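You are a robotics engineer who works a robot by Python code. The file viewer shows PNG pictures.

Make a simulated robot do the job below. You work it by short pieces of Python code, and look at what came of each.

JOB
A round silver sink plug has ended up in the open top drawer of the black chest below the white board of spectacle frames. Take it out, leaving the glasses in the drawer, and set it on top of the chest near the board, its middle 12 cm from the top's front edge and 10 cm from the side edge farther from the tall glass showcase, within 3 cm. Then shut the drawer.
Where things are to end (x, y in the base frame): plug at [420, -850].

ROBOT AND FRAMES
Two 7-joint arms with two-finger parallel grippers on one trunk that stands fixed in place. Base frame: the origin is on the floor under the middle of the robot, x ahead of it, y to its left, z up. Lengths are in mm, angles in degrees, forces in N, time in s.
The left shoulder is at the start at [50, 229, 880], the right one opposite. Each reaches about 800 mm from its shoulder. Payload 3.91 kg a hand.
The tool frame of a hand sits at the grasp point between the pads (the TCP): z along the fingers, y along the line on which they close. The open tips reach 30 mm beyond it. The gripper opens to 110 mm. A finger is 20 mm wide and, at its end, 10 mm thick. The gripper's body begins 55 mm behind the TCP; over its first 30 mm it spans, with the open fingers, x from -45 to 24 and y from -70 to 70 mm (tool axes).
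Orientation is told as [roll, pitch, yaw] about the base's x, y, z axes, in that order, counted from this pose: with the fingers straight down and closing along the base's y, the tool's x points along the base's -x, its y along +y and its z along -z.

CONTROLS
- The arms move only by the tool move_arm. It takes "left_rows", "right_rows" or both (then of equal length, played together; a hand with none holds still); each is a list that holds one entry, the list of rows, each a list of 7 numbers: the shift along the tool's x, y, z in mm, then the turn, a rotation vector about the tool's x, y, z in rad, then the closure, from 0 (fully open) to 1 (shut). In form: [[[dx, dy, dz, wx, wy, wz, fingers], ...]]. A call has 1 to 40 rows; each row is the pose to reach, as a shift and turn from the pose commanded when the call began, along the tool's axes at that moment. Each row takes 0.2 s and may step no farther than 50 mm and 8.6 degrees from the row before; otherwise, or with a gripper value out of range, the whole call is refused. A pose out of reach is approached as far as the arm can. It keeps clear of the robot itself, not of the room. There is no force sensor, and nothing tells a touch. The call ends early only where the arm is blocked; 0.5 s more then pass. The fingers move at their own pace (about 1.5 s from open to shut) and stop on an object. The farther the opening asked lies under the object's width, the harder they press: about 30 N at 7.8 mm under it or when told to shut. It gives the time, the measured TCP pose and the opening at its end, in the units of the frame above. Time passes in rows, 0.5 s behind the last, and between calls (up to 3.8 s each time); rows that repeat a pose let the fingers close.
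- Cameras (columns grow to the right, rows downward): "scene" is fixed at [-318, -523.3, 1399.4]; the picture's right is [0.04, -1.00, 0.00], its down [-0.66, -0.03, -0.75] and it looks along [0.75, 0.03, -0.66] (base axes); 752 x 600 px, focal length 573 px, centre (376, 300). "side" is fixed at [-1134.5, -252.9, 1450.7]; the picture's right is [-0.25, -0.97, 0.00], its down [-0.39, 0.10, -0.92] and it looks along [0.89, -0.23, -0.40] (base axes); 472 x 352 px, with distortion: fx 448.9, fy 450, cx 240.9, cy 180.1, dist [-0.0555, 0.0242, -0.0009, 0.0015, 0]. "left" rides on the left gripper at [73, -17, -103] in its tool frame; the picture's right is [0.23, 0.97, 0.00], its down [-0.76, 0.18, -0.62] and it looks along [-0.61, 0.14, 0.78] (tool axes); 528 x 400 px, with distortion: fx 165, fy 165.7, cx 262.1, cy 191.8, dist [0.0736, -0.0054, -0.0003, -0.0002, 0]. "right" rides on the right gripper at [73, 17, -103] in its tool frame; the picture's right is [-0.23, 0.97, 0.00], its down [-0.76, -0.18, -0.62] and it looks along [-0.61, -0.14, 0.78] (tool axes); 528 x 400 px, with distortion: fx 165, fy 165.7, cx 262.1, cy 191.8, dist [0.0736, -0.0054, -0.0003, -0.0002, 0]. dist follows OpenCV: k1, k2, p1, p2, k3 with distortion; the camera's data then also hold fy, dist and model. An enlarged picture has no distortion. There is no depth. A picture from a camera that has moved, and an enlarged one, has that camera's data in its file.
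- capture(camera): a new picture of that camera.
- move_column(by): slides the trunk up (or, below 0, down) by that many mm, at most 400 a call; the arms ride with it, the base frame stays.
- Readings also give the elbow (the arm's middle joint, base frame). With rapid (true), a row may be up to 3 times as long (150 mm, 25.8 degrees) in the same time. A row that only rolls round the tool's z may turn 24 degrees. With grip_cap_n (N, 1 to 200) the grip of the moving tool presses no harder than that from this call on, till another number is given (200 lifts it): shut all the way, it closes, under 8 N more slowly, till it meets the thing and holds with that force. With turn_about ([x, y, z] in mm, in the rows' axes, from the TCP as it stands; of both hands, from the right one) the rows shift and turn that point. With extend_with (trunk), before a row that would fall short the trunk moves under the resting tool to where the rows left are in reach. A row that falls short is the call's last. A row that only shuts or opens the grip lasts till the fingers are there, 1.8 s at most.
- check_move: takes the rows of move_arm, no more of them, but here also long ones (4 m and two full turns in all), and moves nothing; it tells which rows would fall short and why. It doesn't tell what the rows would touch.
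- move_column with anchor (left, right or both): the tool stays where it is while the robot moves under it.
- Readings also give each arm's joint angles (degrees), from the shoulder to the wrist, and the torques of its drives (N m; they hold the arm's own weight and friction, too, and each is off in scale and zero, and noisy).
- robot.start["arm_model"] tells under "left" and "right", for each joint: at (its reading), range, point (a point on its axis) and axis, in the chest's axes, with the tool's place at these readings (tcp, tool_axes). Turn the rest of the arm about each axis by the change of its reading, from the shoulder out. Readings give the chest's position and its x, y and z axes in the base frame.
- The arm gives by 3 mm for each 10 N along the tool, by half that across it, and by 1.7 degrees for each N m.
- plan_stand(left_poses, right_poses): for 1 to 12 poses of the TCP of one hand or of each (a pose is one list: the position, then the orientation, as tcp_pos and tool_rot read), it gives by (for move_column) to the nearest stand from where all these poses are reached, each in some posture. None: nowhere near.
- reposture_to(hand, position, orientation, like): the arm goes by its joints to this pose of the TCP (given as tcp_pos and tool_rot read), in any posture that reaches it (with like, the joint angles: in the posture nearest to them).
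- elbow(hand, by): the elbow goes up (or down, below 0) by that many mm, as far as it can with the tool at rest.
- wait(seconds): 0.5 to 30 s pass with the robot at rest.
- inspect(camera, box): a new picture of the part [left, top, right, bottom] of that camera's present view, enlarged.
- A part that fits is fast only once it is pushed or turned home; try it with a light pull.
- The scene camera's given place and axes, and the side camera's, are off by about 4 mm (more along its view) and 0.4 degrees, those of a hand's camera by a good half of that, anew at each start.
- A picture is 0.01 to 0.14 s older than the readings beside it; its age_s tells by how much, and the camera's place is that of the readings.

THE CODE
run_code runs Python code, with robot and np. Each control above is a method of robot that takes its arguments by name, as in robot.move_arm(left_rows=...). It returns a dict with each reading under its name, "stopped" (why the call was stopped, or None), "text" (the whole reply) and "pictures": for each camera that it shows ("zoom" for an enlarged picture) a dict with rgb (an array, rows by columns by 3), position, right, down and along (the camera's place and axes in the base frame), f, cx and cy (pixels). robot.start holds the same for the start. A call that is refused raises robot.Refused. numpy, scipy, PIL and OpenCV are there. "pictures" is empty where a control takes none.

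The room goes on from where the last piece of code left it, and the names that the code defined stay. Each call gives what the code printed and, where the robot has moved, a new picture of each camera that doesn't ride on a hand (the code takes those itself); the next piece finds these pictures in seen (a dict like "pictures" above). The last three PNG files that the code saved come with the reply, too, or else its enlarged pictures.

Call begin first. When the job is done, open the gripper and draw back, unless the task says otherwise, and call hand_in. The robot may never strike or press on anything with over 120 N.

Request:
begin()

```text
The code runs in /workdir/runs/start0.
time: 0.0
left_tcp_pos: [480.9, -9.3, 955.0]
left_tool_rot: [0.0, -0.1, 0.0]
left_opening: 109.8
left_joint angles: [114.5, 1.0, -75.8, 55.3, 103.4, -115.2, 60.4]
left_joint torques: [19.2, 1.81, 4.02, -1.31, -0.03, -0.02, 0.15]
left_elbow: [330.7, 212.6, 1011.8]
right_tcp_pos: [304.1, -329.5, 923.5]
right_tool_rot: [0.0, 0.0, -0.1]
right_opening: 109.9
right_joint angles: [149.0, 71.7, -109.1, 115.6, -56.3, 115.2, -131.5]
right_joint torques: [7.0, -7.23, 2.57, -2.17, -0.03, -0.04, 0.03]
right_elbow: [115.6, -512.7, 975.8]
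trunk travel left (down, up): [-100.0, 403.0]
chest position: [-0.1, 0.2, 879.5]
chest axes: [[1.0, 0.0, 0.0], [0.0, 1.0, 0.0], [0.0, 0.0, 1.0]]
at 0 s; pictures: scene, side
```

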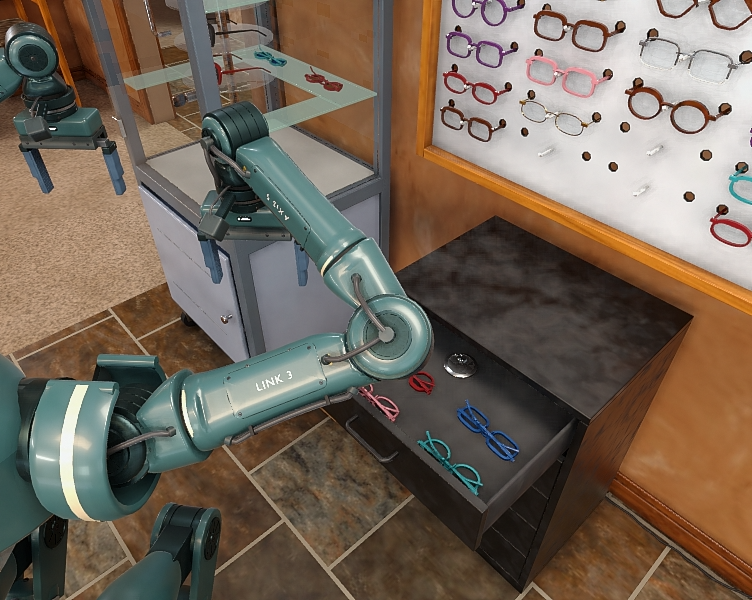

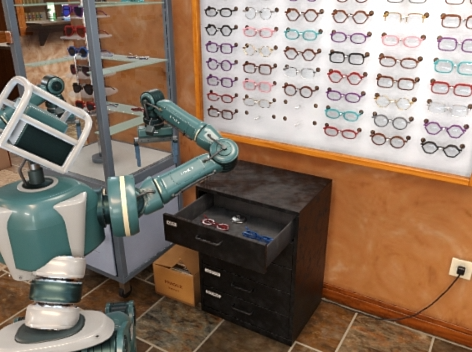

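```python
import numpy as np, cv2, json
from PIL import Image
np.set_printoptions(precision=4, suppress=True)
print(robot.start.keys())
for k,v in robot.start['pictures'].items():
    print(k, {a:b for a,b in v.items() if a!='rgb'})
print(json.dumps(robot.start['arm_model'], default=str))
z1=robot.inspect(camera='scene', box=[330,300,580,500])
print({a:b for a,b in z1['pictures']['zoom'].items() if a!='rgb'})
z2=robot.inspect(camera='side', box=[140,140,360,350])
r=robot.capture(camera='right')
print({a:b for a,b in r['pictures']['right'].items() if a!='rgb'})
Image.fromarray(z1['pictures']['zoom']['rgb']).save('a.png')
Image.fromarray(z2['pictures']['zoom']['rgb']).save('b.png')
Image.fromarray(r['pictures']['right']['rgb']).save('c.png')
```

```text
dict_keys(['stopped', 'text', 'time', 'left_tcp_pos', 'left_tool_rot', 'left_opening', 'left_joint angles', 'left_joint torques', 'left_elbow', 'right_tcp_pos', 'right_tool_rot', 'right_opening', 'right_joint angles', 'right_joint torques', 'right_elbow', 'trunk travel left (down, up)', 'chest position', 'chest axes', 'pictures', 'arm_model'])
scene {'position': array([-318. , -523.3, 1399.4]), 'right': array([ 0.0449, -0.999 ,  0.    ]), 'down': array([-0.6614, -0.0297, -0.7495]), 'along': array([ 0.7487,  0.0336, -0.662 ]), 'f': 572.9, 'cx': 376.0, 'cy': 300.0, 'age_s': 0.057}
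right {'position': array([ 230.2, -311.4, 1026.8]), 'right': array([ 0.2278,  0.9737, -0.    ]), 'down': array([ 0.7623, -0.1783,  0.6222]), 'along': array([ 0.6059, -0.1417, -0.7829]), 'f': 165.0, 'cx': 262.1, 'cy': 191.8, 'fy': 165.7, 'dist': array([ 0.0736, -0.0054, -0.0003, -0.0002,  0.    ]), 'model': 'radial', 'age_s': 0.028}
left {'position': array([ 407.6,  -26.1, 1056.8]), 'right': array([-0.2274,  0.9738,  0.0002]), 'down': array([0.7617, 0.1778, 0.6231]), 'along': array([ 0.6067,  0.1418, -0.7822]), 'f': 165.0, 'cx': 262.1, 'cy': 191.8, 'fy': 165.7, 'dist': array([ 0.0736, -0.0054, -0.0003, -0.0002,  0.    ]), 'model': 'radial', 'age_s': 0.023}
side {'position': array([-1134.5,  -252.9,  1450.7]), 'right': array([-0.249 , -0.9685,  0.    ]), 'down': array([-0.3898,  0.1002, -0.9154]), 'along': array([ 0.8866, -0.2279, -0.4025]), 'f': 448.9, 'cx': 240.9, 'cy': 180.1, 'fy': 450.0, 'dist': array([-0.0555,  0.0242, -0.0009,  0.0015,  0.    ]), 'model': 'radial', 'age_s': 0.075}
{"left": {"at": [114.52, 1.01, -75.83, 55.27, 103.42, -115.17, 60.36], "range": [[-66.0, 170.0], [-23.0, 147.0], [-147.0, 147.0], [2.0, 144.0], [-164.0, 164.0], [-115.0, 115.0], [-172.0, 172.0]], "point": [[50.0, 164.6, 0.0], [50.0, 229.0, 0.0], [134.6, 230.6, 38.6], [330.3, 215.1, 133.2], [389.2, 150.9, 178.2], [480.5, -9.6, 265.0], [480.5, -9.6, 210.0]], "axis": [[0.0, -1.0, 0.0], [-0.415, 0.0, 0.9098], [-0.9097, -0.0176, -0.4149], [0.4063, -0.2447, -0.8804], [-0.4476, 0.7867, -0.4252], [-0.8692, -0.4945, 0.0], [0.0, -0.0001, 1.0]], "slides": [false, false, false, false, false, false, false], "tcp": [480.5, -9.6, 75.0], "tool_axes": [[-1.0, 0.0001, 0.0], [0.0001, 1.0, 0.0001], [0.0, 0.0001, -1.0]]}, "right": {"at": [149.03, 71.69, -109.15, 115.56, -56.31, 115.16, -131.54], "range": [[-66.0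, 170.0], [-23.0, 147.0], [-147.0, 147.0], [2.0, 144.0], [-164.0, 164.0], [-115.0, 115.0], [-172.0, 172.0]], "point": [[50.0, -164.6, 0.0], [50.0, -229.0, 0.0], [65.0, -317.3, 25.0], [115.0, -517.4, 95.5], [181.9, -466.9, 146.4], [304.4, -328.7, 233.1], [304.4, -328.7, 178.1]], "axis": [[0.0, -1.0, 0.0], [0.8574, 0.0, -0.5146], [0.1617, -0.9494, 0.2693], [-0.6497, 0.103, 0.7532], [0.6003, 0.6773, 0.4252], [-0.7484, 0.6633, 0.0001], [0.0, 0.0001, -1.0]], "slides": [false, false, false, false, false, false, false], "tcp": [304.4, -328.7, 43.1], "tool_axes": [[-1.0, 0.0002, 0.0], [0.0002, 1.0, 0.0001], [0.0, 0.0001, -1.0]]}}
{'position': array([-318. , -523.3, 1399.4]), 'right': array([ 0.0449, -0.999 ,  0.    ]), 'down': array([-0.6614, -0.0297, -0.7495]), 'along': array([ 0.7487,  0.0336, -0.662 ]), 'f': 1718.8, 'cx': 139.0, 'cy': 0.0, 'age_s': 0.057}
{'position': array([ 230.2, -311.4, 1026.8]), 'right': array([ 0.2278,  0.9737, -0.    ]), 'down': array([ 0.7623, -0.1783,  0.6222]), 'along': array([ 0.6059, -0.1417, -0.7829]), 'f': 165.0, 'cx': 262.1, 'cy': 191.8, 'fy': 165.7, 'dist': array([ 0.0736, -0.0054, -0.0003, -0.0002,  0.    ]), 'model': 'radial', 'age_s': 0.028}
at 0 s; pictures: a.png, b.png, c.png
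```

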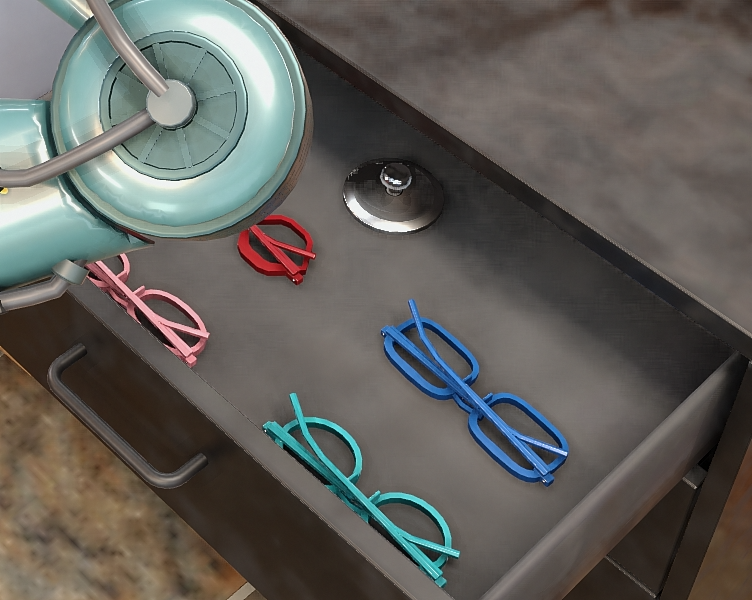

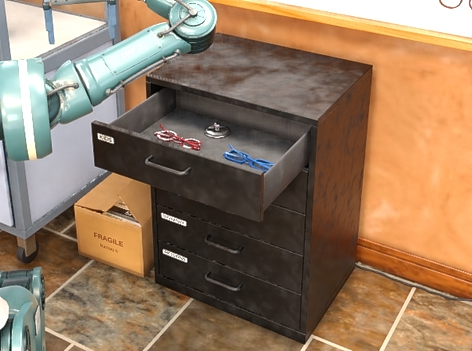

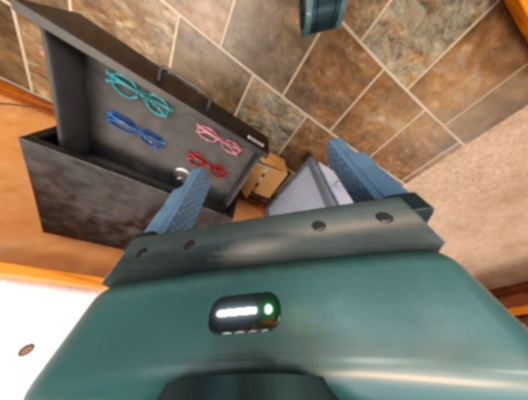

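```python
from scipy.spatial.transform import Rotation as Rot
def ray(cam,u,v):
    fx=cam['f']; fy=cam.get('fy',fx)
    if 'dist' in cam and cam['dist'] is not None:
        K=np.array([[fx,0,cam['cx']],[0,fy,cam['cy']],[0,0,1]])
        p=cv2.undistortPointsIter(np.array([[[u,v]]],float),K,np.array(cam['dist'],float),None,None,(3,100,1e-9))[0,0]
        x,y=p
    else:
        x=(u-cam['cx'])/fx; y=(v-cam['cy'])/fy
    d=np.array(cam['along'])+x*np.array(cam['right'])+y*np.array(cam['down'])
    return np.array(cam['position'],float), d/np.linalg.norm(d)
def proj(cam,P):
    d=np.array(P,float)-cam['position']
    x=d@cam['right']/(d@cam['along']); y=d@cam['down']/(d@cam['along'])
    if 'dist' in cam and cam['dist'] is not None:
        k1,k2,p1,p2,k3=cam['dist']; r2=x*x+y*y; s=1+k1*r2+k2*r2*r2+k3*r2**3
        x,y=x*s+2*p1*x*y+p2*(r2+2*x*x), y*s+p1*(r2+2*y*y)+2*p2*x*y
    return np.array([cam['cx']+cam['f']*x, cam['cy']+cam.get('fy',cam['f'])*y])
def tri(obs):
    A=np.zeros((3,3)); b=np.zeros(3); rs=[]
    for cam,u,v in obs:
        o,d=ray(cam,u,v); M=np.eye(3)-np.outer(d,d); A+=M; b+=M@o; rs.append((o,M))
    P=np.linalg.solve(A,b)
    return P,[round(float(np.linalg.norm(M@(P-o))),1) for o,M in rs]
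def onz(cam,u,v,z):
    o,d=ray(cam,u,v); return o+d*(z-o[2])/d[2]
S=robot.start['pictures']['scene']; D=robot.start['pictures']['side']; Z1=z1['pictures']['zoom']; Z2=z2['pictures']['zoom']; R0=r['pictures']['right']
print('back right',tri([(S,693,317),(Z2,372,65),(R0,42,231)]))
print('front right',tri([(S,589,420),(Z2,318,121),(R0,19,137)]))
print('plug knob',tri([(Z1,396,174),(Z2,217,124)]))
print('drawer front top right',tri([(S,484,513),(Z2,263,177)]))
print('floor',tri([(S,524,592),(Z2,305,343)]))
z3=robot.inspect(camera='scene', box=[380,190,720,460])
z4=robot.inspect(camera='right', box=[0,0,300,260])
z5=robot.inspect(camera='side', box=[160,150,340,290])
Z3=z3['pictures']['zoom'];Z4=z4['pictures']['zoom'];Z5=z5['pictures']['zoom']
for n,z in zip('abc',(Z3,Z4,Z5)): Image.fromarray(z['rgb']).save(n+'.png')
```

```text
back right (array([  509.5864, -1089.1892,   657.1542]), [6.8, 5.5, 2.8])
front right (array([ 258.3963, -838.3487,  654.7945]), [5.2, 3.0, 2.7])
plug knob (array([ 454.0824, -653.896 ,  573.1534]), [2.6, 2.6])
drawer front top right (array([  96.5161, -657.6639,  636.76  ]), [0.0, 0.0])
floor (array([ 244.5456, -837.2956,   14.1893]), [4.0, 4.0])
at 0 s; pictures: a.png, b.png, c.png
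```

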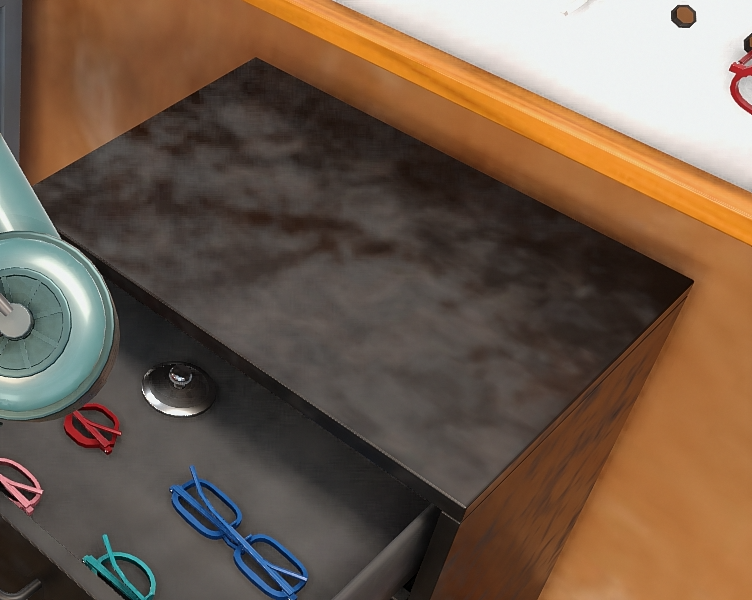

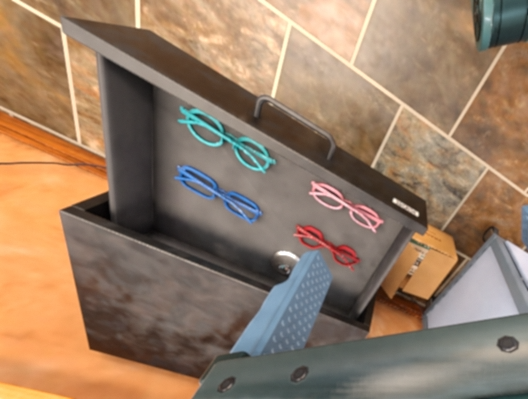

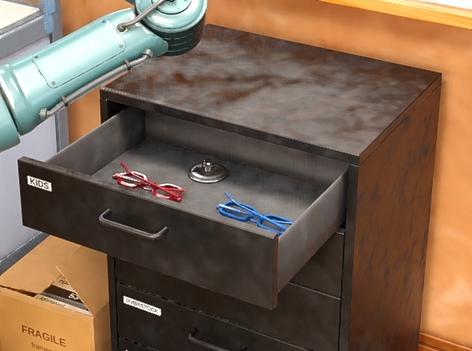

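```python
BR=tri([(Z3,693,281),(Z5,441,73),(Z4,89,348)]);print('BR',BR)
FR=tri([(Z3,466,508),(Z5,359,155),(Z4,61,210)]);print('FR',FR)
FL=tri([(Z5,100,89),(Z4,370,330)]);print('FL',FL)
for z in (650,655,660):
    print(z,'BL',onz(Z3,256,57,z),'BR',onz(Z3,693,281,z),'FR',onz(Z3,466,508,z),'F..',onz(Z3,62,233,z), 'FL',onz(Z5,100,89,z))
print('knob',tri([(Z1,396,174),(Z5,207,163),(Z4,284,270)]))
print('plug center',tri([(Z1,394,196),(Z5,208,173),(Z4,286,262)]))
print('blue bridge',tri([(Z1,465,398),(Z4,218,195),(Z5,254,219)]))
print('drawer front corner',tri([(S,483,513),(Z4,61,19),(Z5,275,238)]))
print('drawer front corner L',tri([(Z4,427,228),(Z5,18,160)]))
print('handle R',tri([(Z1,163,482),(Z4,259,98),(Z5,156,237)]))
print('handle L',tri([(Z1,53,378),(Z4,331,139),(Z5,101,219)]))
```

```text
BR (array([  511.4228, -1090.2823,   656.4643]), [6.5, 5.2, 2.6])
FR (array([ 259.822 , -838.8513,  656.1577]), [5.6, 4.6, 2.5])
FL (array([ 597.759 , -495.4975,  657.598 ]), [4.2, 4.2])
650 BL [ 846.3272 -755.5485  650.    ] BR [  509.4135 -1094.0273   650.    ] FR [ 257.6116 -841.1945  650.    ] F.. [ 548.3555 -548.4003  650.    ] FL [ 619.7859 -502.0799  650.    ]
655 BL [ 838.5588 -753.9989  655.    ] BR [  503.893  -1090.2194   655.    ] FR [ 253.7711 -839.0735  655.    ] F.. [ 542.5752 -548.2328  655.    ] FL [ 608.8312 -500.5239  655.    ]
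660 BL [ 830.7904 -752.4494  660.    ] BR [  498.3725 -1086.4115   660.    ] FR [ 249.9306 -836.9525  660.    ] F.. [ 536.7949 -548.0653  660.    ] FL [ 597.8765 -498.9679  660.    ]
knob (array([ 479.0017, -658.1337,  553.6858]), [6.1, 4.0, 2.6])
plug center (array([ 471.5262, -657.1816,  537.9829]), [5.1, 4.4, 3.0])
blue bridge (array([ 309.8714, -691.8412,  541.3307]), [6.1, 5.3, 2.4])
drawer front corner (array([ 101.3882, -657.009 ,  636.3121]), [4.1, 2.1, 3.0])
drawer front corner L (array([ 416.0443, -339.8203,  638.0412]), [2.0, 2.0])
handle R (array([ 204.7309, -513.7898,  598.5882]), [4.3, 2.6, 2.2])
handle L (array([ 270.3355, -446.1248,  598.099 ]), [5.3, 2.5, 3.9])
at 0 s; pictures: none, as the robot has not moved
```

```python
R0m=np.diag([-1.,1,-1])
def rpy2R(rpy): return Rot.from_euler('xyz',rpy,degrees=True).as_matrix()@R0m
def R2rpy(R): return Rot.from_matrix(R@R0m.T).as_euler('xyz',degrees=True)
O=np.array([258.,-839.,0]); e=np.array([0.7071,0.7071,0]); b=np.array([0.7071,-0.7071,0]); zz=np.array([0,0,1.])
def C(u,w,z): return O+u*e+w*b+z*zz
def toC(P): d=np.array(P)-O; return np.array([d@e,d@b,d[2]])
def Rtilt(th,up=True,az=0):
    t=np.radians(th); bb=Rot.from_euler('z',az,degrees=True).apply(b)
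    z=np.sin(t)*bb-np.cos(t)*zz; n=np.cos(t)*bb+np.sin(t)*zz
    x=n if up else -n
    return np.column_stack([x,np.cross(z,x),z])
state={'last':robot.start,'grip':0.0}
def cur():
    l=state['last']; return np.array(l['right_tcp_pos'],float), rpy2R(l['right_tool_rot'])
def mkrows(P,R,g=None,step=30,astep=6,base=None):
    p0,Rc=base or cur(); g=state['grip'] if g is None else g
    dp=Rc.T@(np.array(P)-p0); rv=Rot.from_matrix(Rc.T@R).as_rotvec()
    n=int(max(1,np.ceil(np.linalg.norm(dp)/step),np.ceil(np.degrees(np.linalg.norm(rv))/astep)))
    return [[*map(float,dp*k/n),*map(float,rv*k/n),float(g)] for k in range(1,n+1)]
def show(r):
    state['last']=r
    print('t',r['time'],'stopped',r['stopped'],'pos',r['right_tcp_pos'],'C',toC(r['right_tcp_pos']).round(1),'rot',r['right_tool_rot'],'open',r['right_opening'])
    print('  q',r['right_joint angles'],'tau',r['right_joint torques'],'elbow',r['right_elbow'],'chest',r['chest position'])
def go(P,R,g=None,step=30,astep=6,hold=0,**kw):
    rows=mkrows(P,R,g,step,astep); rows+= [rows[-1]]*hold
    assert len(rows)<=40,len(rows)
    r=robot.move_arm(right_rows=[rows],**kw)
    if g is not None: state['grip']=g
    show(r); return r
def chk(P,R):
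    print(robot.check_move(right_rows=[mkrows(P,R,step=50,astep=8)])['text'])
def pose(P,R): return [*map(float,P),*map(float,R2rpy(R))]
print(toC([471.5,-657,538]),toC([420,-850,656]),toC(FL[0]),toC(BR[0]))
print('drawer back-left floor',toC(onz(Z5,145,137,533)))
print('red',toC(tri([(Z4,326,246),(Z5,148,185)])[0]))
chk(C(280,-130,780),Rtilt(0,False))
for th in (35,40,45,50):
    R=Rtilt(th)
    pk=C(280,24,552)-20*R[:,2]; pl=np.array([420,-850,675])-20*R[:,2]
    print(th,robot.plan_stand(right_poses=[pose(pk,R),pose(pl,R)])['text'])
```

```text
[279.6581  22.2736 538.    ] [106.7721 122.3283 656.    ] [483.1342  -2.6471 657.598 ] [  1.5136 356.877  656.4643]
drawer back-left floor [456.3984  95.5143 533.    ]
red [341.58   -66.6794 545.3993]
every row is in reach
35 by: None
40 by: None
45 by: None
50 by: 0.0
at 0 s; pictures: scene, side
```

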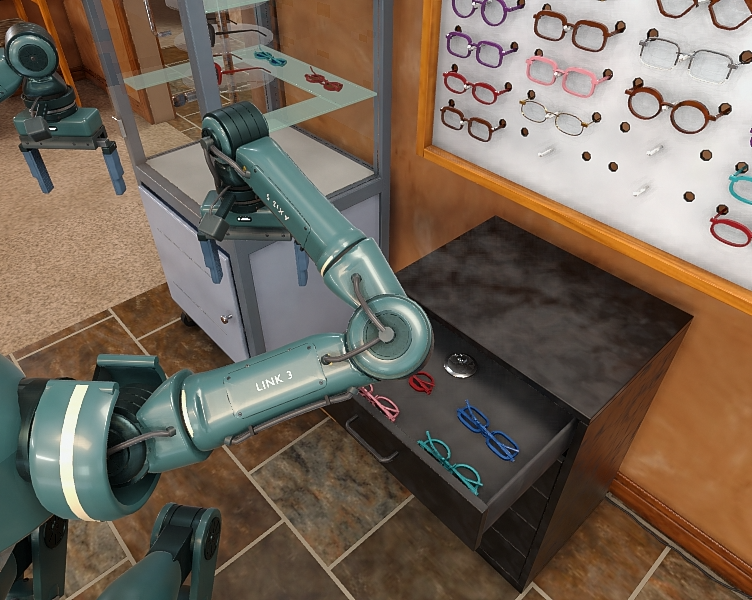

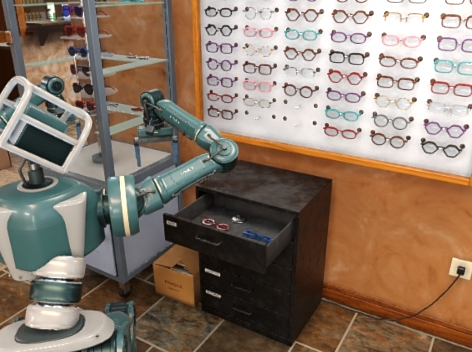

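```python
for th in (40,42,45,48):
  for az in (-15,):
    R=Rtilt(th); R2=Rtilt(th,True,az)
    pk=C(280,24,552)-20*R[:,2]; pl=np.array([420,-850,675])-20*R2[:,2]
    print(th,az,robot.plan_stand(right_poses=[pose(pk,R)])['text'],robot.plan_stand(right_poses=[pose(pl,R2)])['text'])
go(C(280,-130,790),Rtilt(0,False))
def cap(cam='right',box=None):
    r=robot.capture(camera=cam) if box is None else robot.inspect(camera=cam,box=[int(x) for x in box])
    return r['pictures'][cam if box is None else 'zoom']
def save(*ps):
    for n,z in zip('abc',ps): Image.fromarray(z['rgb']).save(n+'.png')
def zoomat(P,cam='right',full=None,w=88):
    full=full or cap(cam); u,v=proj(full,P); H,W=full['rgb'].shape[:2]; h=w*H/W
    l=np.clip(u-w/2,0,W-w); t=np.clip(v-h/2,0,H-h)
    return cap(cam,[l,t,l+w,t+h])
V1=cap(); V1z=zoomat(C(280,22,545),full=V1); V1m=cap('right',[100,30,420,270])
save(V1,V1z,V1m)
```

```text
40 -15 by: -100.0 by: None
42 -15 by: 0.0 by: None
45 -15 by: 0.0 by: 0.0
48 -15 by: 0.0 by: 0.0
t 2.3 stopped None pos [364.9, -548.6, 790.2] C [ 280.9 -129.8  790.2] rot [0.1, 0.1, -44.8] open 109.9
  q [141.1, 87.9, -124.5, 90.2, -88.1, 106.5, -133.1] tau [7.36, -10.0, 3.58, 0.0, -0.09, -0.09, 0.05] elbow [76.8, -538.0, 889.6] chest [0.5, -0.3, 879.4]
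at 2 s; pictures: scene, side, a.png, b.png, c.png
```

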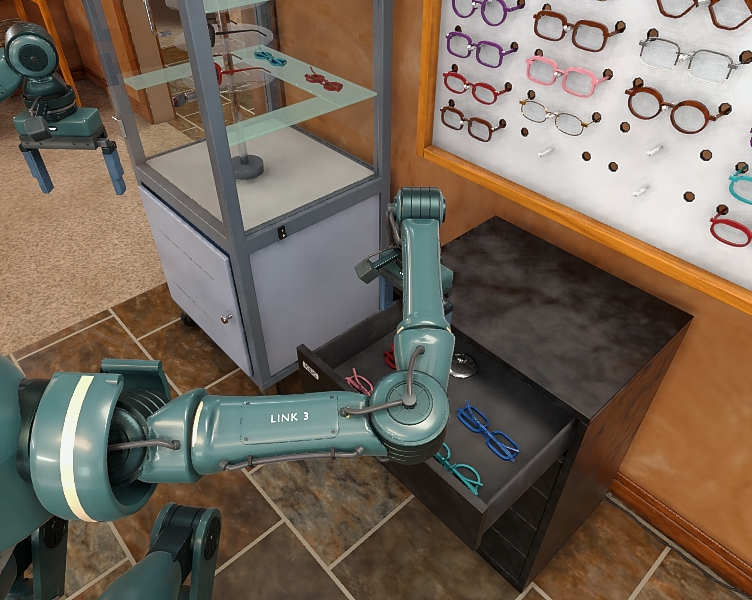

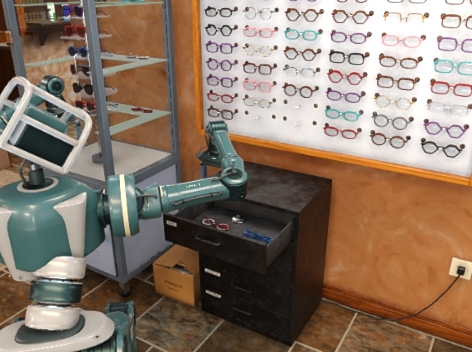

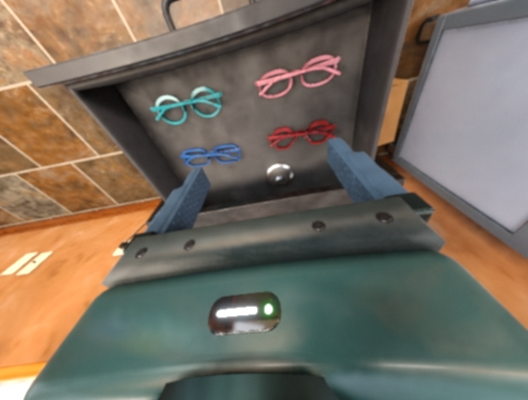

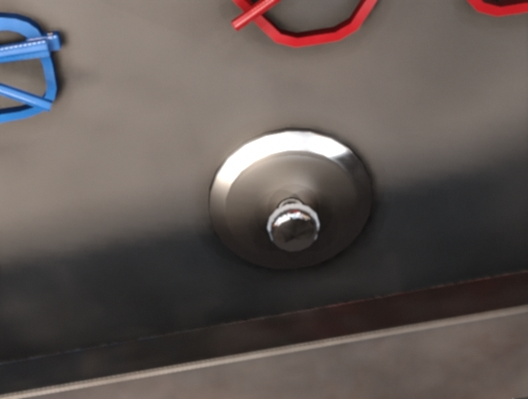

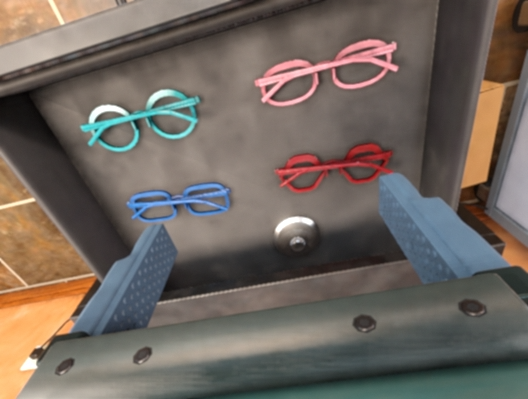

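```python
go(C(130,-150,740),Rtilt(15,False,15))
V2=cap(); V2z=zoomat(C(280,22,545),full=V2); V2m=cap('right',[100,30,420,270])
save(V2,V2z,V2m)
```

```text
t 4.0 stopped None pos [243.5, -641.5, 740.0] C [ 129.4 -149.9  740. ] rot [-0.1, -14.9, -29.8] open 109.9
  q [119.0, 117.8, -96.5, 101.1, -103.1, 96.8, -168.7] tau [-0.24, -7.25, 3.5, 0.6, -0.16, -0.18, 0.07] elbow [-60.7, -508.2, 817.4] chest [-0.5, 0.0, 881.9]
at 4 s; pictures: scene, side, a.png, b.png, c.png
```

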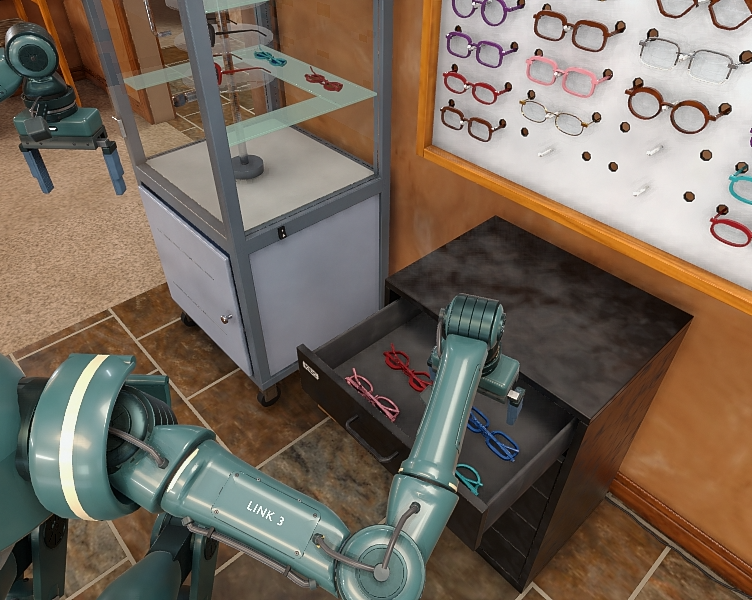

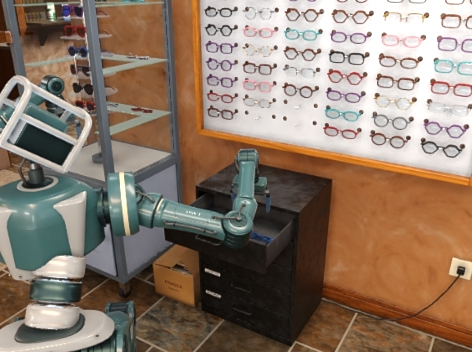

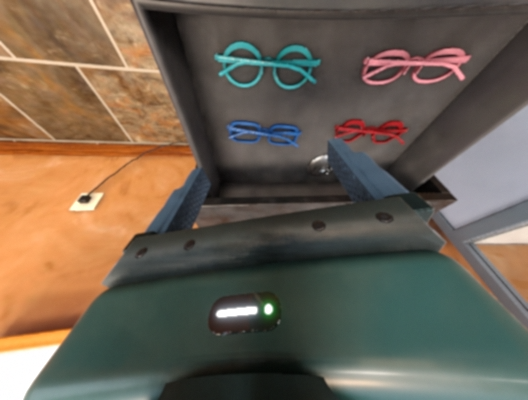

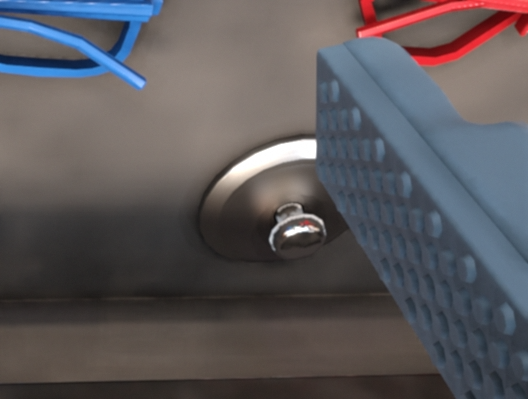

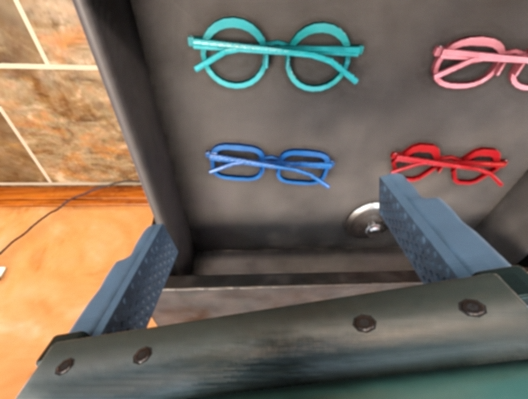

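```python
go(C(300,-170,730),Rtilt(25,False,0))
V3=cap(); V3z=zoomat(C(280,22,545),full=V3); V3m=cap('right',[100,0,420,240])
save(V3,V3z,V3m)
print(toC(tri([(V1z,293,227),(V2z,298,235)])[0]),tri([(V1z,293,227),(V2z,298,235)])[1])
```

```text
t 5.7 stopped None pos [349.5, -506.0, 730.5] C [ 300.2 -170.8  730.5] rot [0.0, -25.5, -45.5] open 109.9
  q [113.7, 102.3, -105.3, 122.7, -113.1, 88.7, -115.1] tau [4.28, -4.58, 3.55, 0.14, -0.26, -0.32, 0.01] elbow [8.9, -537.8, 852.2] chest [-0.6, -1.2, 877.0]
[289.1073  26.4913 559.5561] [0.3, 0.3]
at 6 s; pictures: scene, side, a.png, b.png, c.png
```

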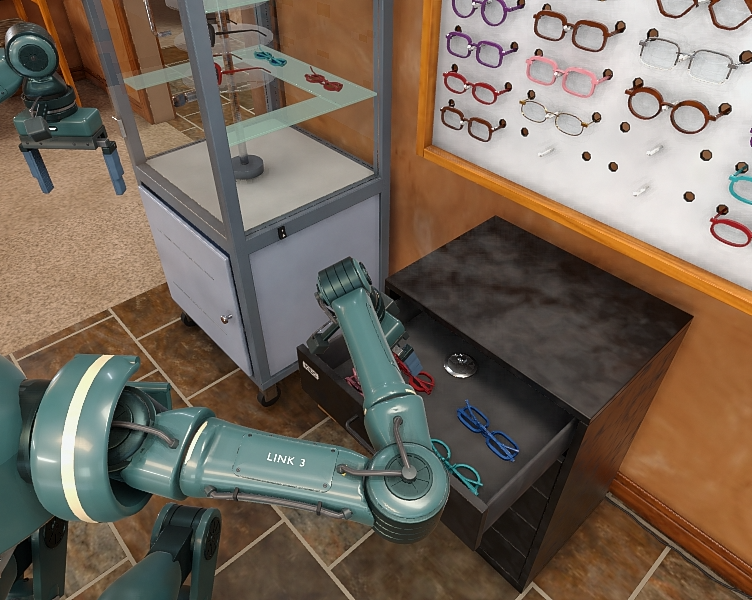

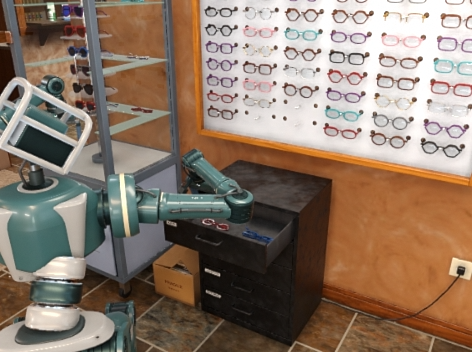

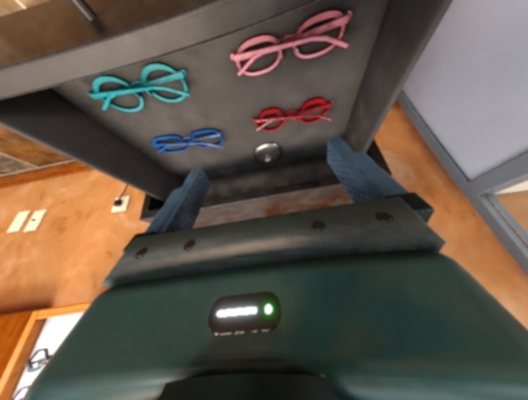

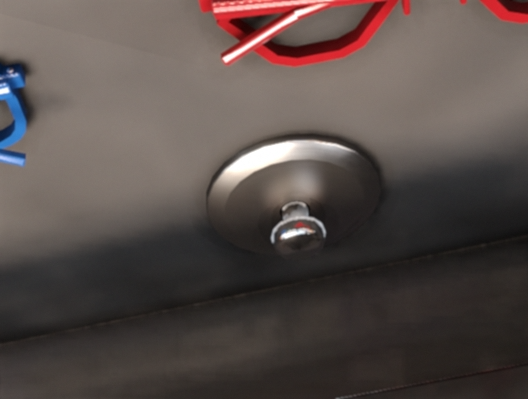

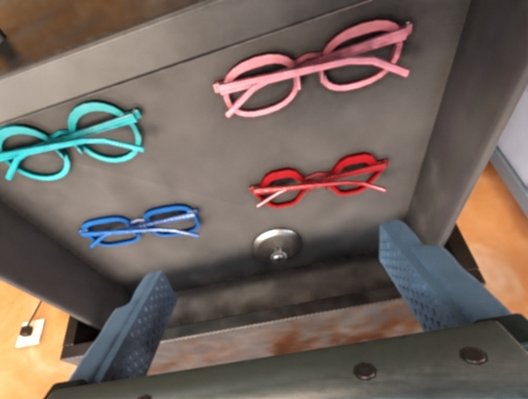

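```python
K,res=tri([(V1z,293,227),(V2z,298,235),(V3z,299,237)]);print('knob',K,toC(K),res)
from scipy.optimize import least_squares
rim={0:[(209,205),(225,160),(290,129),(350,150),(373,196),(355,243),(290,269),(230,248)],
     1:[(199,220),(225,167),(300,134),(215,250),(255,262)],
     2:[(206,205),(235,156),(305,134),(360,150),(382,185),(230,242)]}
cams=[V1z,V2z,V3z]
def f(p):
    out=[]
    for i,pts in rim.items():
        for u,v in pts:
            q=onz(cams[i],u,v,p[2]); out.append(np.hypot(q[0]-p[0],q[1]-p[1])-p[3])
    return out
s=least_squares(f,[K[0],K[1],535,34]); print(s.x,toC(s.x[:3]),np.round(s.fun,1))
print('knob dia',53*np.linalg.norm(K-V1z['position'])/V1z['f'], 'stem', 27*np.linalg.norm(K-V3z['position'])/V3z['f'])
print('blue tip',toC(tri([(V1z,50,106),(V2z,143,83),(V3z,24,160)])[0]))
print('red tip',toC(tri([(V1z,235,25),(V2z,360,32),(V3z,225,58)])[0]))
# top's front edge from view 1
for (u,v) in [(0,362),(528,273)]:
    o,d=ray(V1z,u,v); oc=toC(o); dc=toC(o+d)-oc
    print('lower edge at w=0',oc+dc*(0-oc[1])/dc[1], 'z=638',oc+dc*(638-oc[2])/dc[2])
for (u,v) in [(0,397),(528,308)]:
    o,d=ray(V1z,u,v); oc=toC(o); dc=toC(o+d)-oc
    print('upper edge at w=0',oc+dc*(0-oc[1])/dc[1],'z=656',oc+dc*(656-oc[2])/dc[2])
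for (u,v) in [(65,358),(300,320)]:
    o,d=ray(V3m,u,v); oc=toC(o); dc=toC(o+d)-oc
    print('V3 edge at w=0',oc+dc*(0-oc[1])/dc[1])
E3=cap('right',[180,150,340,270]); G=cap('side',[160,130,280,230]); G2=cap('scene',[280,240,460,400])
save(E3,G,G2)
```

```text
knob [ 481.4391 -653.1573  560.3036] [289.4032  26.5844 560.3036] [0.5, 0.9, 1.3]
[ 482.062  -653.5891  541.1802   34.5757] [289.5383  27.3302 541.1802] [-0.3  0.3  0.3 -0.9 -0.4  1.  -0.1 -0.7 -0.4  1.8  2.  -0.5 -0.3 -1.
 -1.5 -0.7 -0.7  0.9  1.3]
knob dia 21.549051856288855 stem 10.476369319213282
blue tip [211.3497 -48.39   563.5786]
red tip [282.7266 -59.1291 552.1974]
lower edge at w=0 [186.7747   0.     644.359 ] z=638 [183.9397   5.2218 638.    ]
lower edge at w=0 [359.4359   0.     646.4597] z=638 [361.5496   7.0059 638.    ]
upper edge at w=0 [189.4499   0.     661.7934] z=656 [186.7394   5.1156 656.    ]
upper edge at w=0 [355.1993   0.     662.5345] z=656 [356.8257   5.7886 656.    ]
V3 edge at w=0 [ 18.0886   0.     660.8268]
V3 edge at w=0 [305.3008   0.     666.7042]
at 6 s; pictures: a.png, b.png, c.png
```

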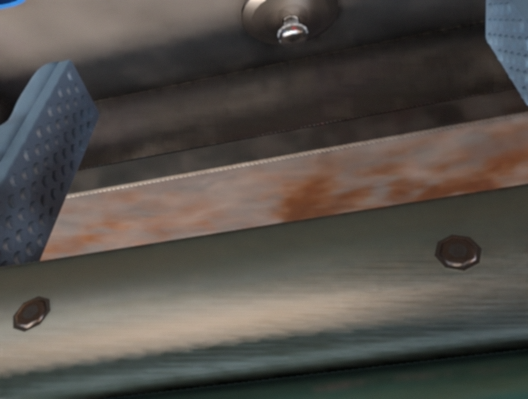

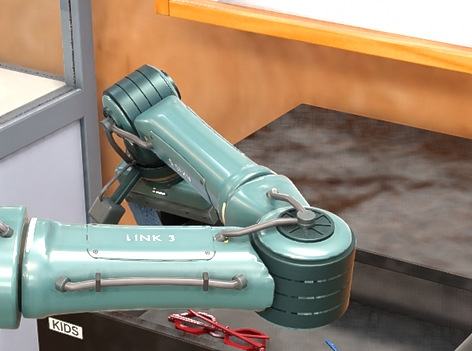

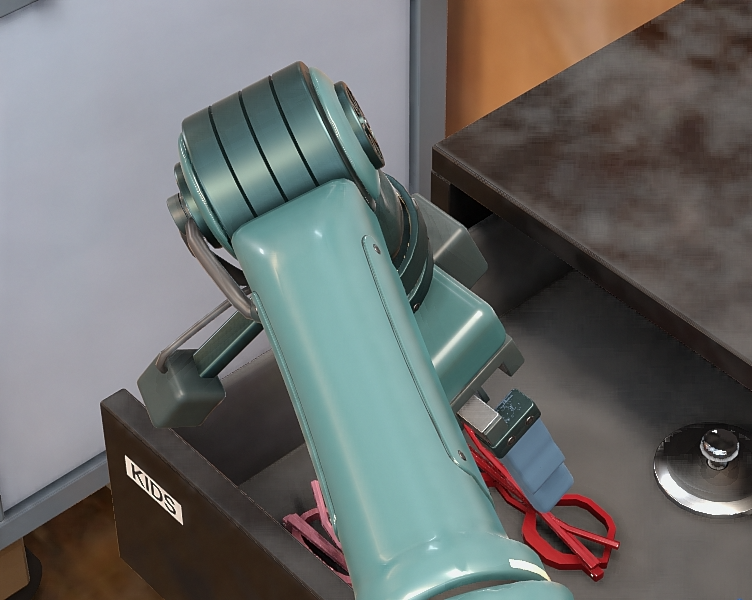

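```python
def lineC(cam,p,q,u):
    # plane through camera and image line, cut with plane u=const: returns (a,b,c) a*w+b*z=c
    o,d1=ray(cam,*p); _,d2=ray(cam,*q); n=np.cross(d1,d2); n/=np.linalg.norm(n)
    nc=np.array([n@e,n@b,n[2]]); oc=toC(o)
    return nc[1],nc[2],nc@oc-nc[0]*u
L=[lineC(V1z,(0,397),(528,308),289),lineC(E3,(67,197),(528,113),289)]
print('upper edge',np.linalg.lstsq(np.array(L)[:,:2],np.array(L)[:,2],rcond=None)[0])
for cam,uv in ((V3z,(295,209)),(V2z,(290,211))):
    o,d=ray(cam,*uv); t=((K-o)[:2]@d[:2])/(d[:2]@d[:2]); print('stem base z',(o+t*d)[2])
Ra=Rtilt(45,False)
go(C(289,-110,760),Ra)
rows=[[0,0,0,0,0,float(np.radians(a)),0] for a in np.arange(15,181,15)]
rows[-1][5]=float(np.radians(179.9))
print(robot.check_move(right_rows=[rows])['text'])
```

```text
upper edge [ -1.507 663.946]
stem base z 548.2013726421436
stem base z 546.1599379378006
t 7.0 stopped None pos [385.9, -556.0, 756.9] C [ 290.5 -109.7  756.9] rot [0.1, -44.5, -44.9] open 109.9
  q [115.1, 103.9, -107.9, 120.8, -131.2, 77.8, -116.1] tau [3.66, -4.75, 3.78, 0.22, -0.56, -0.45, 0.03] elbow [1.6, -533.5, 849.4] chest [-0.7, -0.4, 879.3]
every row is in reach
at 7 s; pictures: scene, side
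```

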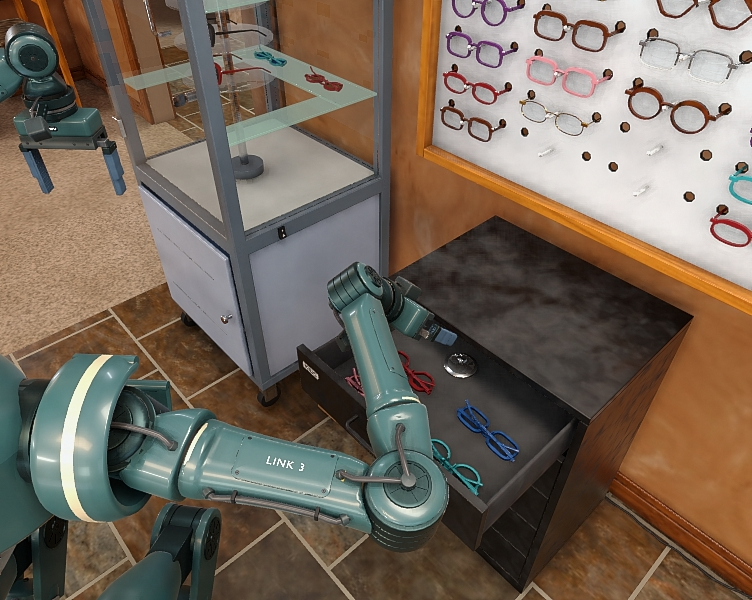

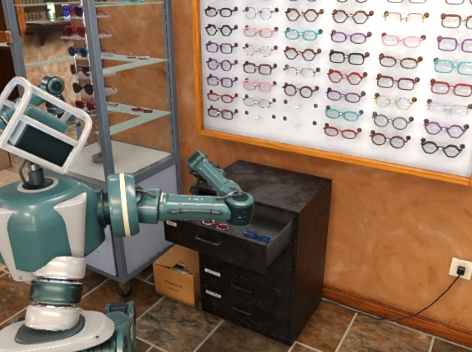

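```python
state['cmd']=cur()
log=[]
def send(rows,**kw):
    p0,Rc=state['cmd']
    r=robot.move_arm(right_rows=[rows],**kw)
    l=np.array(rows[-1]); state['cmd']=(p0+Rc@l[:3],Rc@Rot.from_rotvec(l[3:6]).as_matrix()); state['grip']=float(l[6])
    show(r); pm,Rm=cur()
    dp=pm-state['cmd'][0]; dr=np.degrees(Rot.from_matrix(Rm@state['cmd'][1].T).as_rotvec())
    log.append((dp,dr)); print('  meas-cmd',dp.round(1),dr.round(2))
    if r['stopped']: print(r['text'])
    return r
def go(P,R,g=None,step=30,astep=6,hold=0,**kw):
    rows=mkrows(P,R,g,step,astep,base=state['cmd']); rows+= [rows[-1]]*hold
    assert len(rows)<=40,len(rows)
    return send(rows,**kw)
def chk(P,R):
    print(robot.check_move(right_rows=[mkrows(P,R,step=50,astep=8,base=state['cmd'])])['text'])
send(rows)
V4=cap(); G=cap('side',[160,130,280,230]); G2=cap('scene',[310,220,490,380])
save(V4,G,G2)
```

```text
t 9.8 stopped None pos [384.2, -557.3, 758.0] C [ 288.4 -110.   758. ] rot [-0.3, 44.7, 135.1] open 109.9
  q [132.9, 106.1, -121.9, 120.8, -133.3, 81.3, 60.4] tau [4.7, -7.94, 3.71, 0.58, -0.58, -0.52, -0.03] elbow [5.6, -530.8, 823.6] chest [-0.8, -0.5, 879.3]
  meas-cmd [-1.7 -1.3  1.1] [ 0.01 -0.29  0.07]
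at 10 s; pictures: scene, side, a.png, b.png, c.png
```

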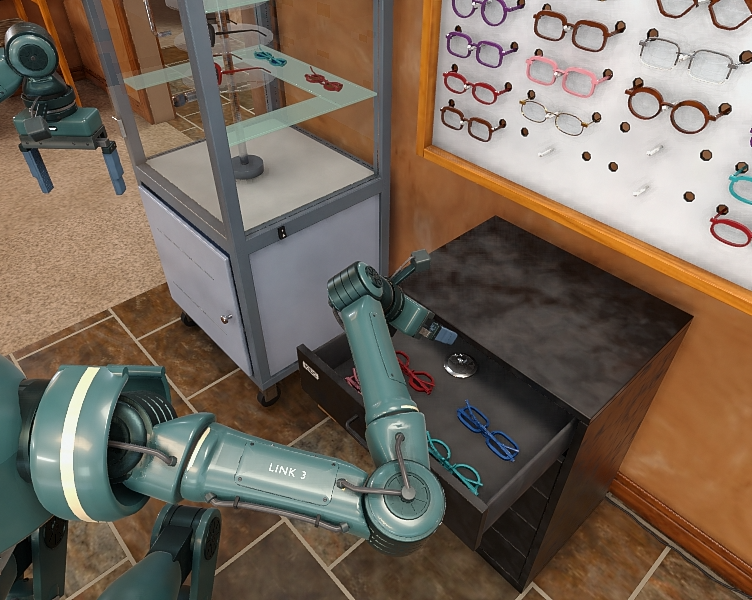

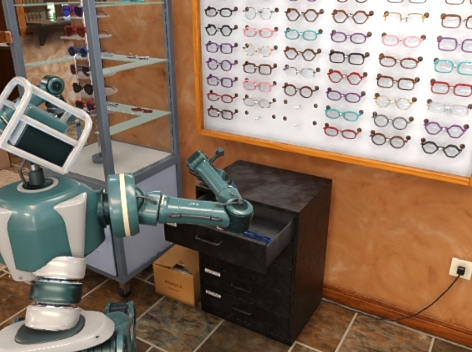

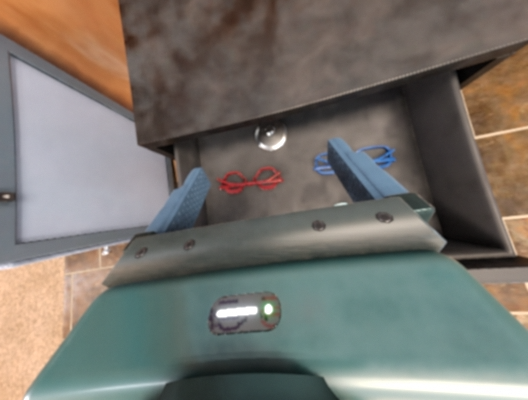

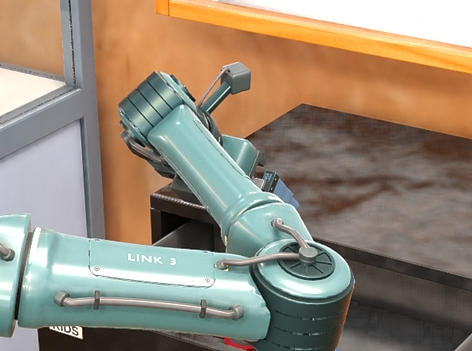

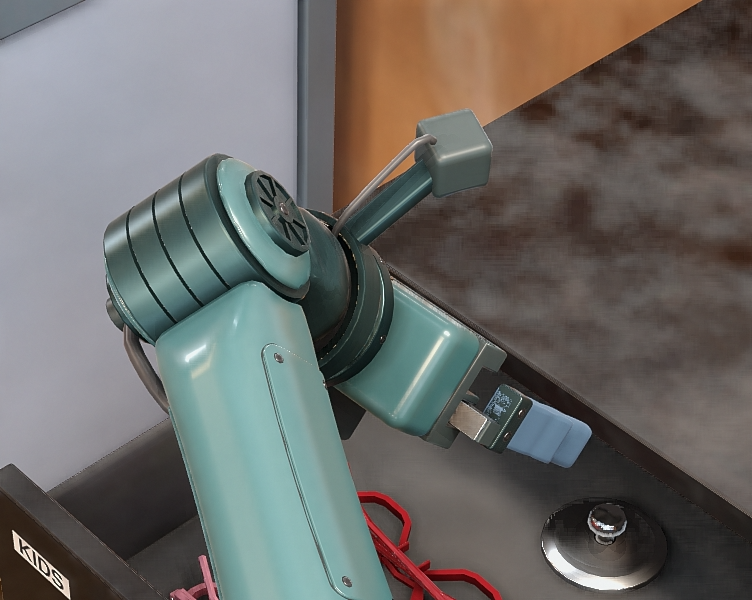

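```python
V4z=zoomat(K,full=V4)
Rg=Rtilt(48)
Pg=K-23*Rg[:,2]+3*Rg[:,0]
print(toC(Pg),toC(Pg-90*Rg[:,2]))
chk(Pg,Rg)
go(Pg-130*Rg[:,2],Rg,g=0.55,step=15)
V5=cap(); V5z=zoomat(K,full=V5,w=110)
print(proj(V4z,K),proj(V5z,K))
save(V4z,V5,V5z)
```

```text
[289.4032  11.4998 577.9231] [289.4032 -55.382  638.1448]
every row is in reach
t 11.6 stopped None pos [401.7, -574.4, 666.4] C [288.7 -85.5 666.4] rot [0.3, 47.9, 135.3] open 49.3
  q [109.3, 100.6, -123.0, 114.6, -147.1, 61.2, 78.3] tau [5.02, -3.58, 3.83, 0.52, -0.54, -0.21, -0.04] elbow [14.7, -534.6, 854.9] chest [-0.7, -0.4, 879.1]
  meas-cmd [-0.8 -0.2  1.5] [-0.07  0.21  0.08]
[267.9335 197.3171] [266.815  198.5472]
at 12 s; pictures: scene, side, a.png, b.png, c.png
```

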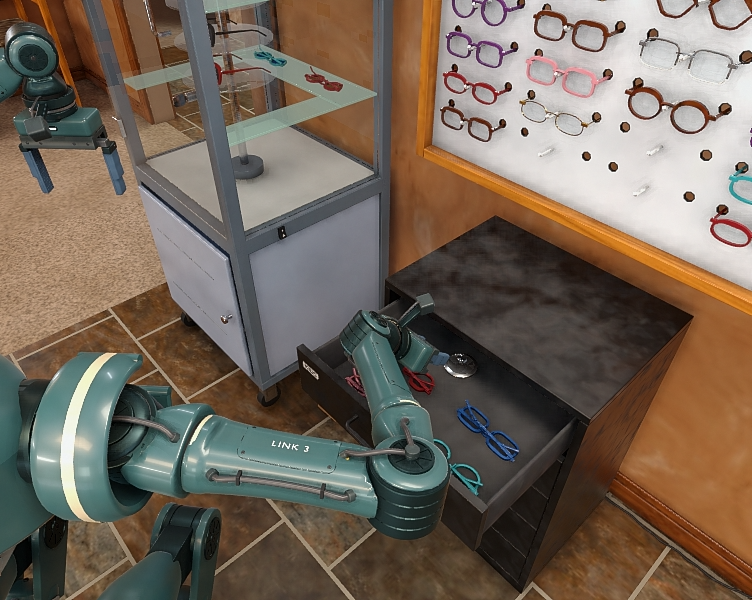

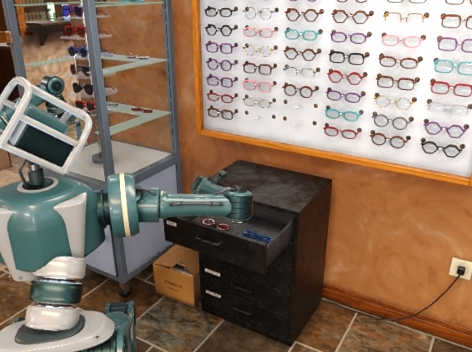

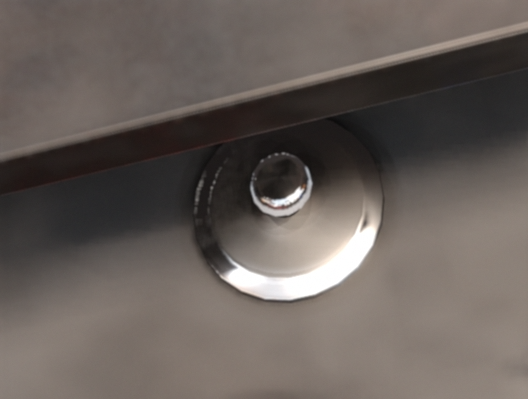

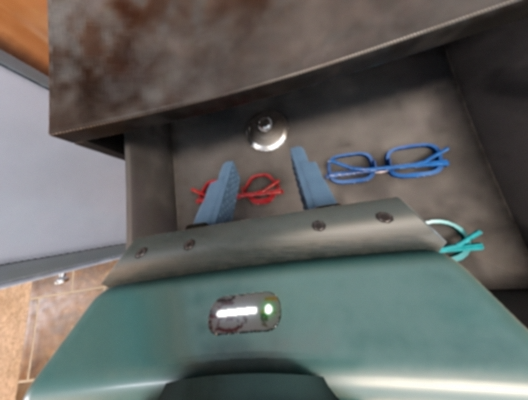

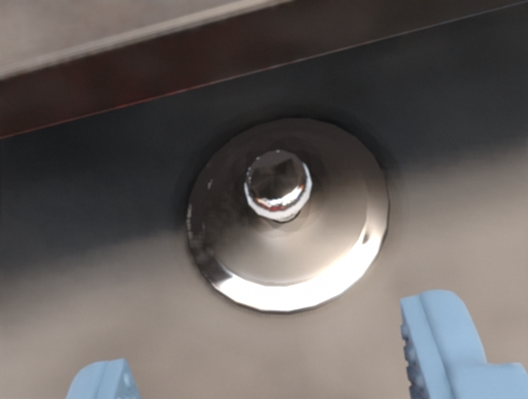

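```python
pm,Rm=cur()
for sy in (-1,1):
    print(sy,proj(V5z,pm+Rm@np.array([10,sy*24.65,30])), proj(V5z,pm+Rm@np.array([-10,sy*24.65,30])))
def adj(cam,m,n=None):
    c=dict(cam); Rc=np.column_stack([cam['right'],cam['down'],cam['along']])
    pos=cam['position']+Rc@m[:3]; Rn=Rc@Rot.from_rotvec(np.radians(m[3:6])).as_matrix()
    if n is not None:
        pos=pos+n[:3]; Rn=Rot.from_rotvec(np.radians(n[3:6])).as_matrix()@Rn
    c['position']=pos; c['right'],c['down'],c['along']=Rn.T; return c
views=[V1z,V2z,V3z,V4z,V5z]
knob=[(293,227),(298,235),(299,237),(281,185),(278,186)]
rim[3]=[(193,215),(215,272),(275,301),(340,284),(378,232),(383,195)]
rim[4]=[(187,225),(215,289),(283,312),(345,290),(389,215),(365,148),(295,117),(215,155)]
def fit(views,knob,rim,tips=[]):
    def f(p):
        m=p[:6]; Kk=p[6:9]; zr,rr=p[9:11]; out=[*(m[:3]/2.5),*(m[3:]/0.3)]
        for i,cam in enumerate(views):
            n=p[11+6*i:17+6*i]; out+=[*(n[:3]/0.6),*(n[3:]/0.15)]
            c=adj(cam,m,n); out+=list((proj(c,Kk)-knob[i])/1.5)
            for u,v in rim.get(i,[]):
                q=onz(c,u,v,zr); out.append((np.hypot(q[0]-Kk[0],q[1]-Kk[1])-rr)/1.2)
        for cam,P,uv in tips: out+=list((proj(adj(cam,m),P)-uv)/4)
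        return out
    s=least_squares(f,np.r_[np.zeros(6),K,541,34.5,np.zeros(6*len(views))])
    cov=np.linalg.inv(s.jac.T@s.jac)
    print('mount',s.x[:6].round(2),'knob',toC(s.x[6:9]).round(1),'+-',np.sqrt(np.diag(cov))[6:9].round(1),'rim',s.x[9:11].round(1),'cost',s.cost)
    return s.x
x=fit(views,knob,rim)
for sy in (-1,1):
    print(sy,proj(adj(V5z,x[:6]),pm+Rm@np.array([10,sy*24.65,30])))
T5=cap('right',[190,125,350,245]); save(T5)
```

```text
-1 [126.8689 370.1165] [160.1454 456.6977]
1 [392.4323 313.127 ] [406.2336 408.1808]
mount [-0.9   1.64 -0.14 -0.03 -0.19  0.01] knob [287.1  28.4 560.5] +- [1.5 1.3 2.6] rim [542.4  34.6] cost 4.833398463118591
-1 [134.5532 361.0688]
1 [400.1237 303.4322]
at 12 s; pictures: a.png
```

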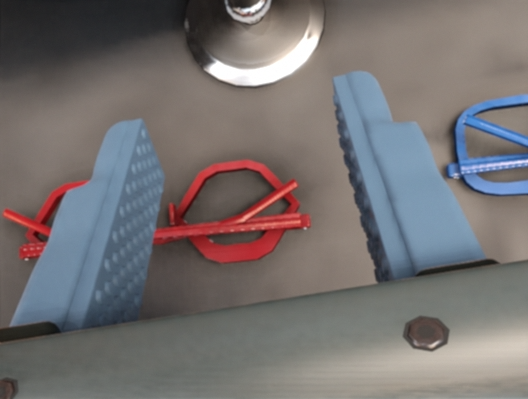

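```python
K=x[6:9].copy(); M=x[:6].copy()
Pg=K-23*Rg[:,2]+3*Rg[:,0]
go(Pg-45*Rg[:,2],Rg,step=10)
V6=cap(); V6z=zoomat(K,full=V6,w=130); G=cap('side',[180,170,280,245])
print(proj(adj(V6z,M),K))
save(V6,V6z,G)
```

```text
t 14.0 stopped None pos [446.7, -622.8, 611.4] C [286.3 -19.4 611.4] rot [-0.1, 48.1, 134.9] open 49.3
  q [103.4, 88.2, -129.9, 95.2, -148.3, 45.2, 87.4] tau [7.35, -3.06, 3.67, -0.15, -0.54, -0.18, 0.04] elbow [77.2, -537.8, 869.4] chest [-0.7, -0.4, 879.0]
  meas-cmd [-0.1 -1.   3.2] [-0.02 -0.12 -0.03]
[269.9753 192.6839]
at 14 s; pictures: scene, side, a.png, b.png, c.png
```

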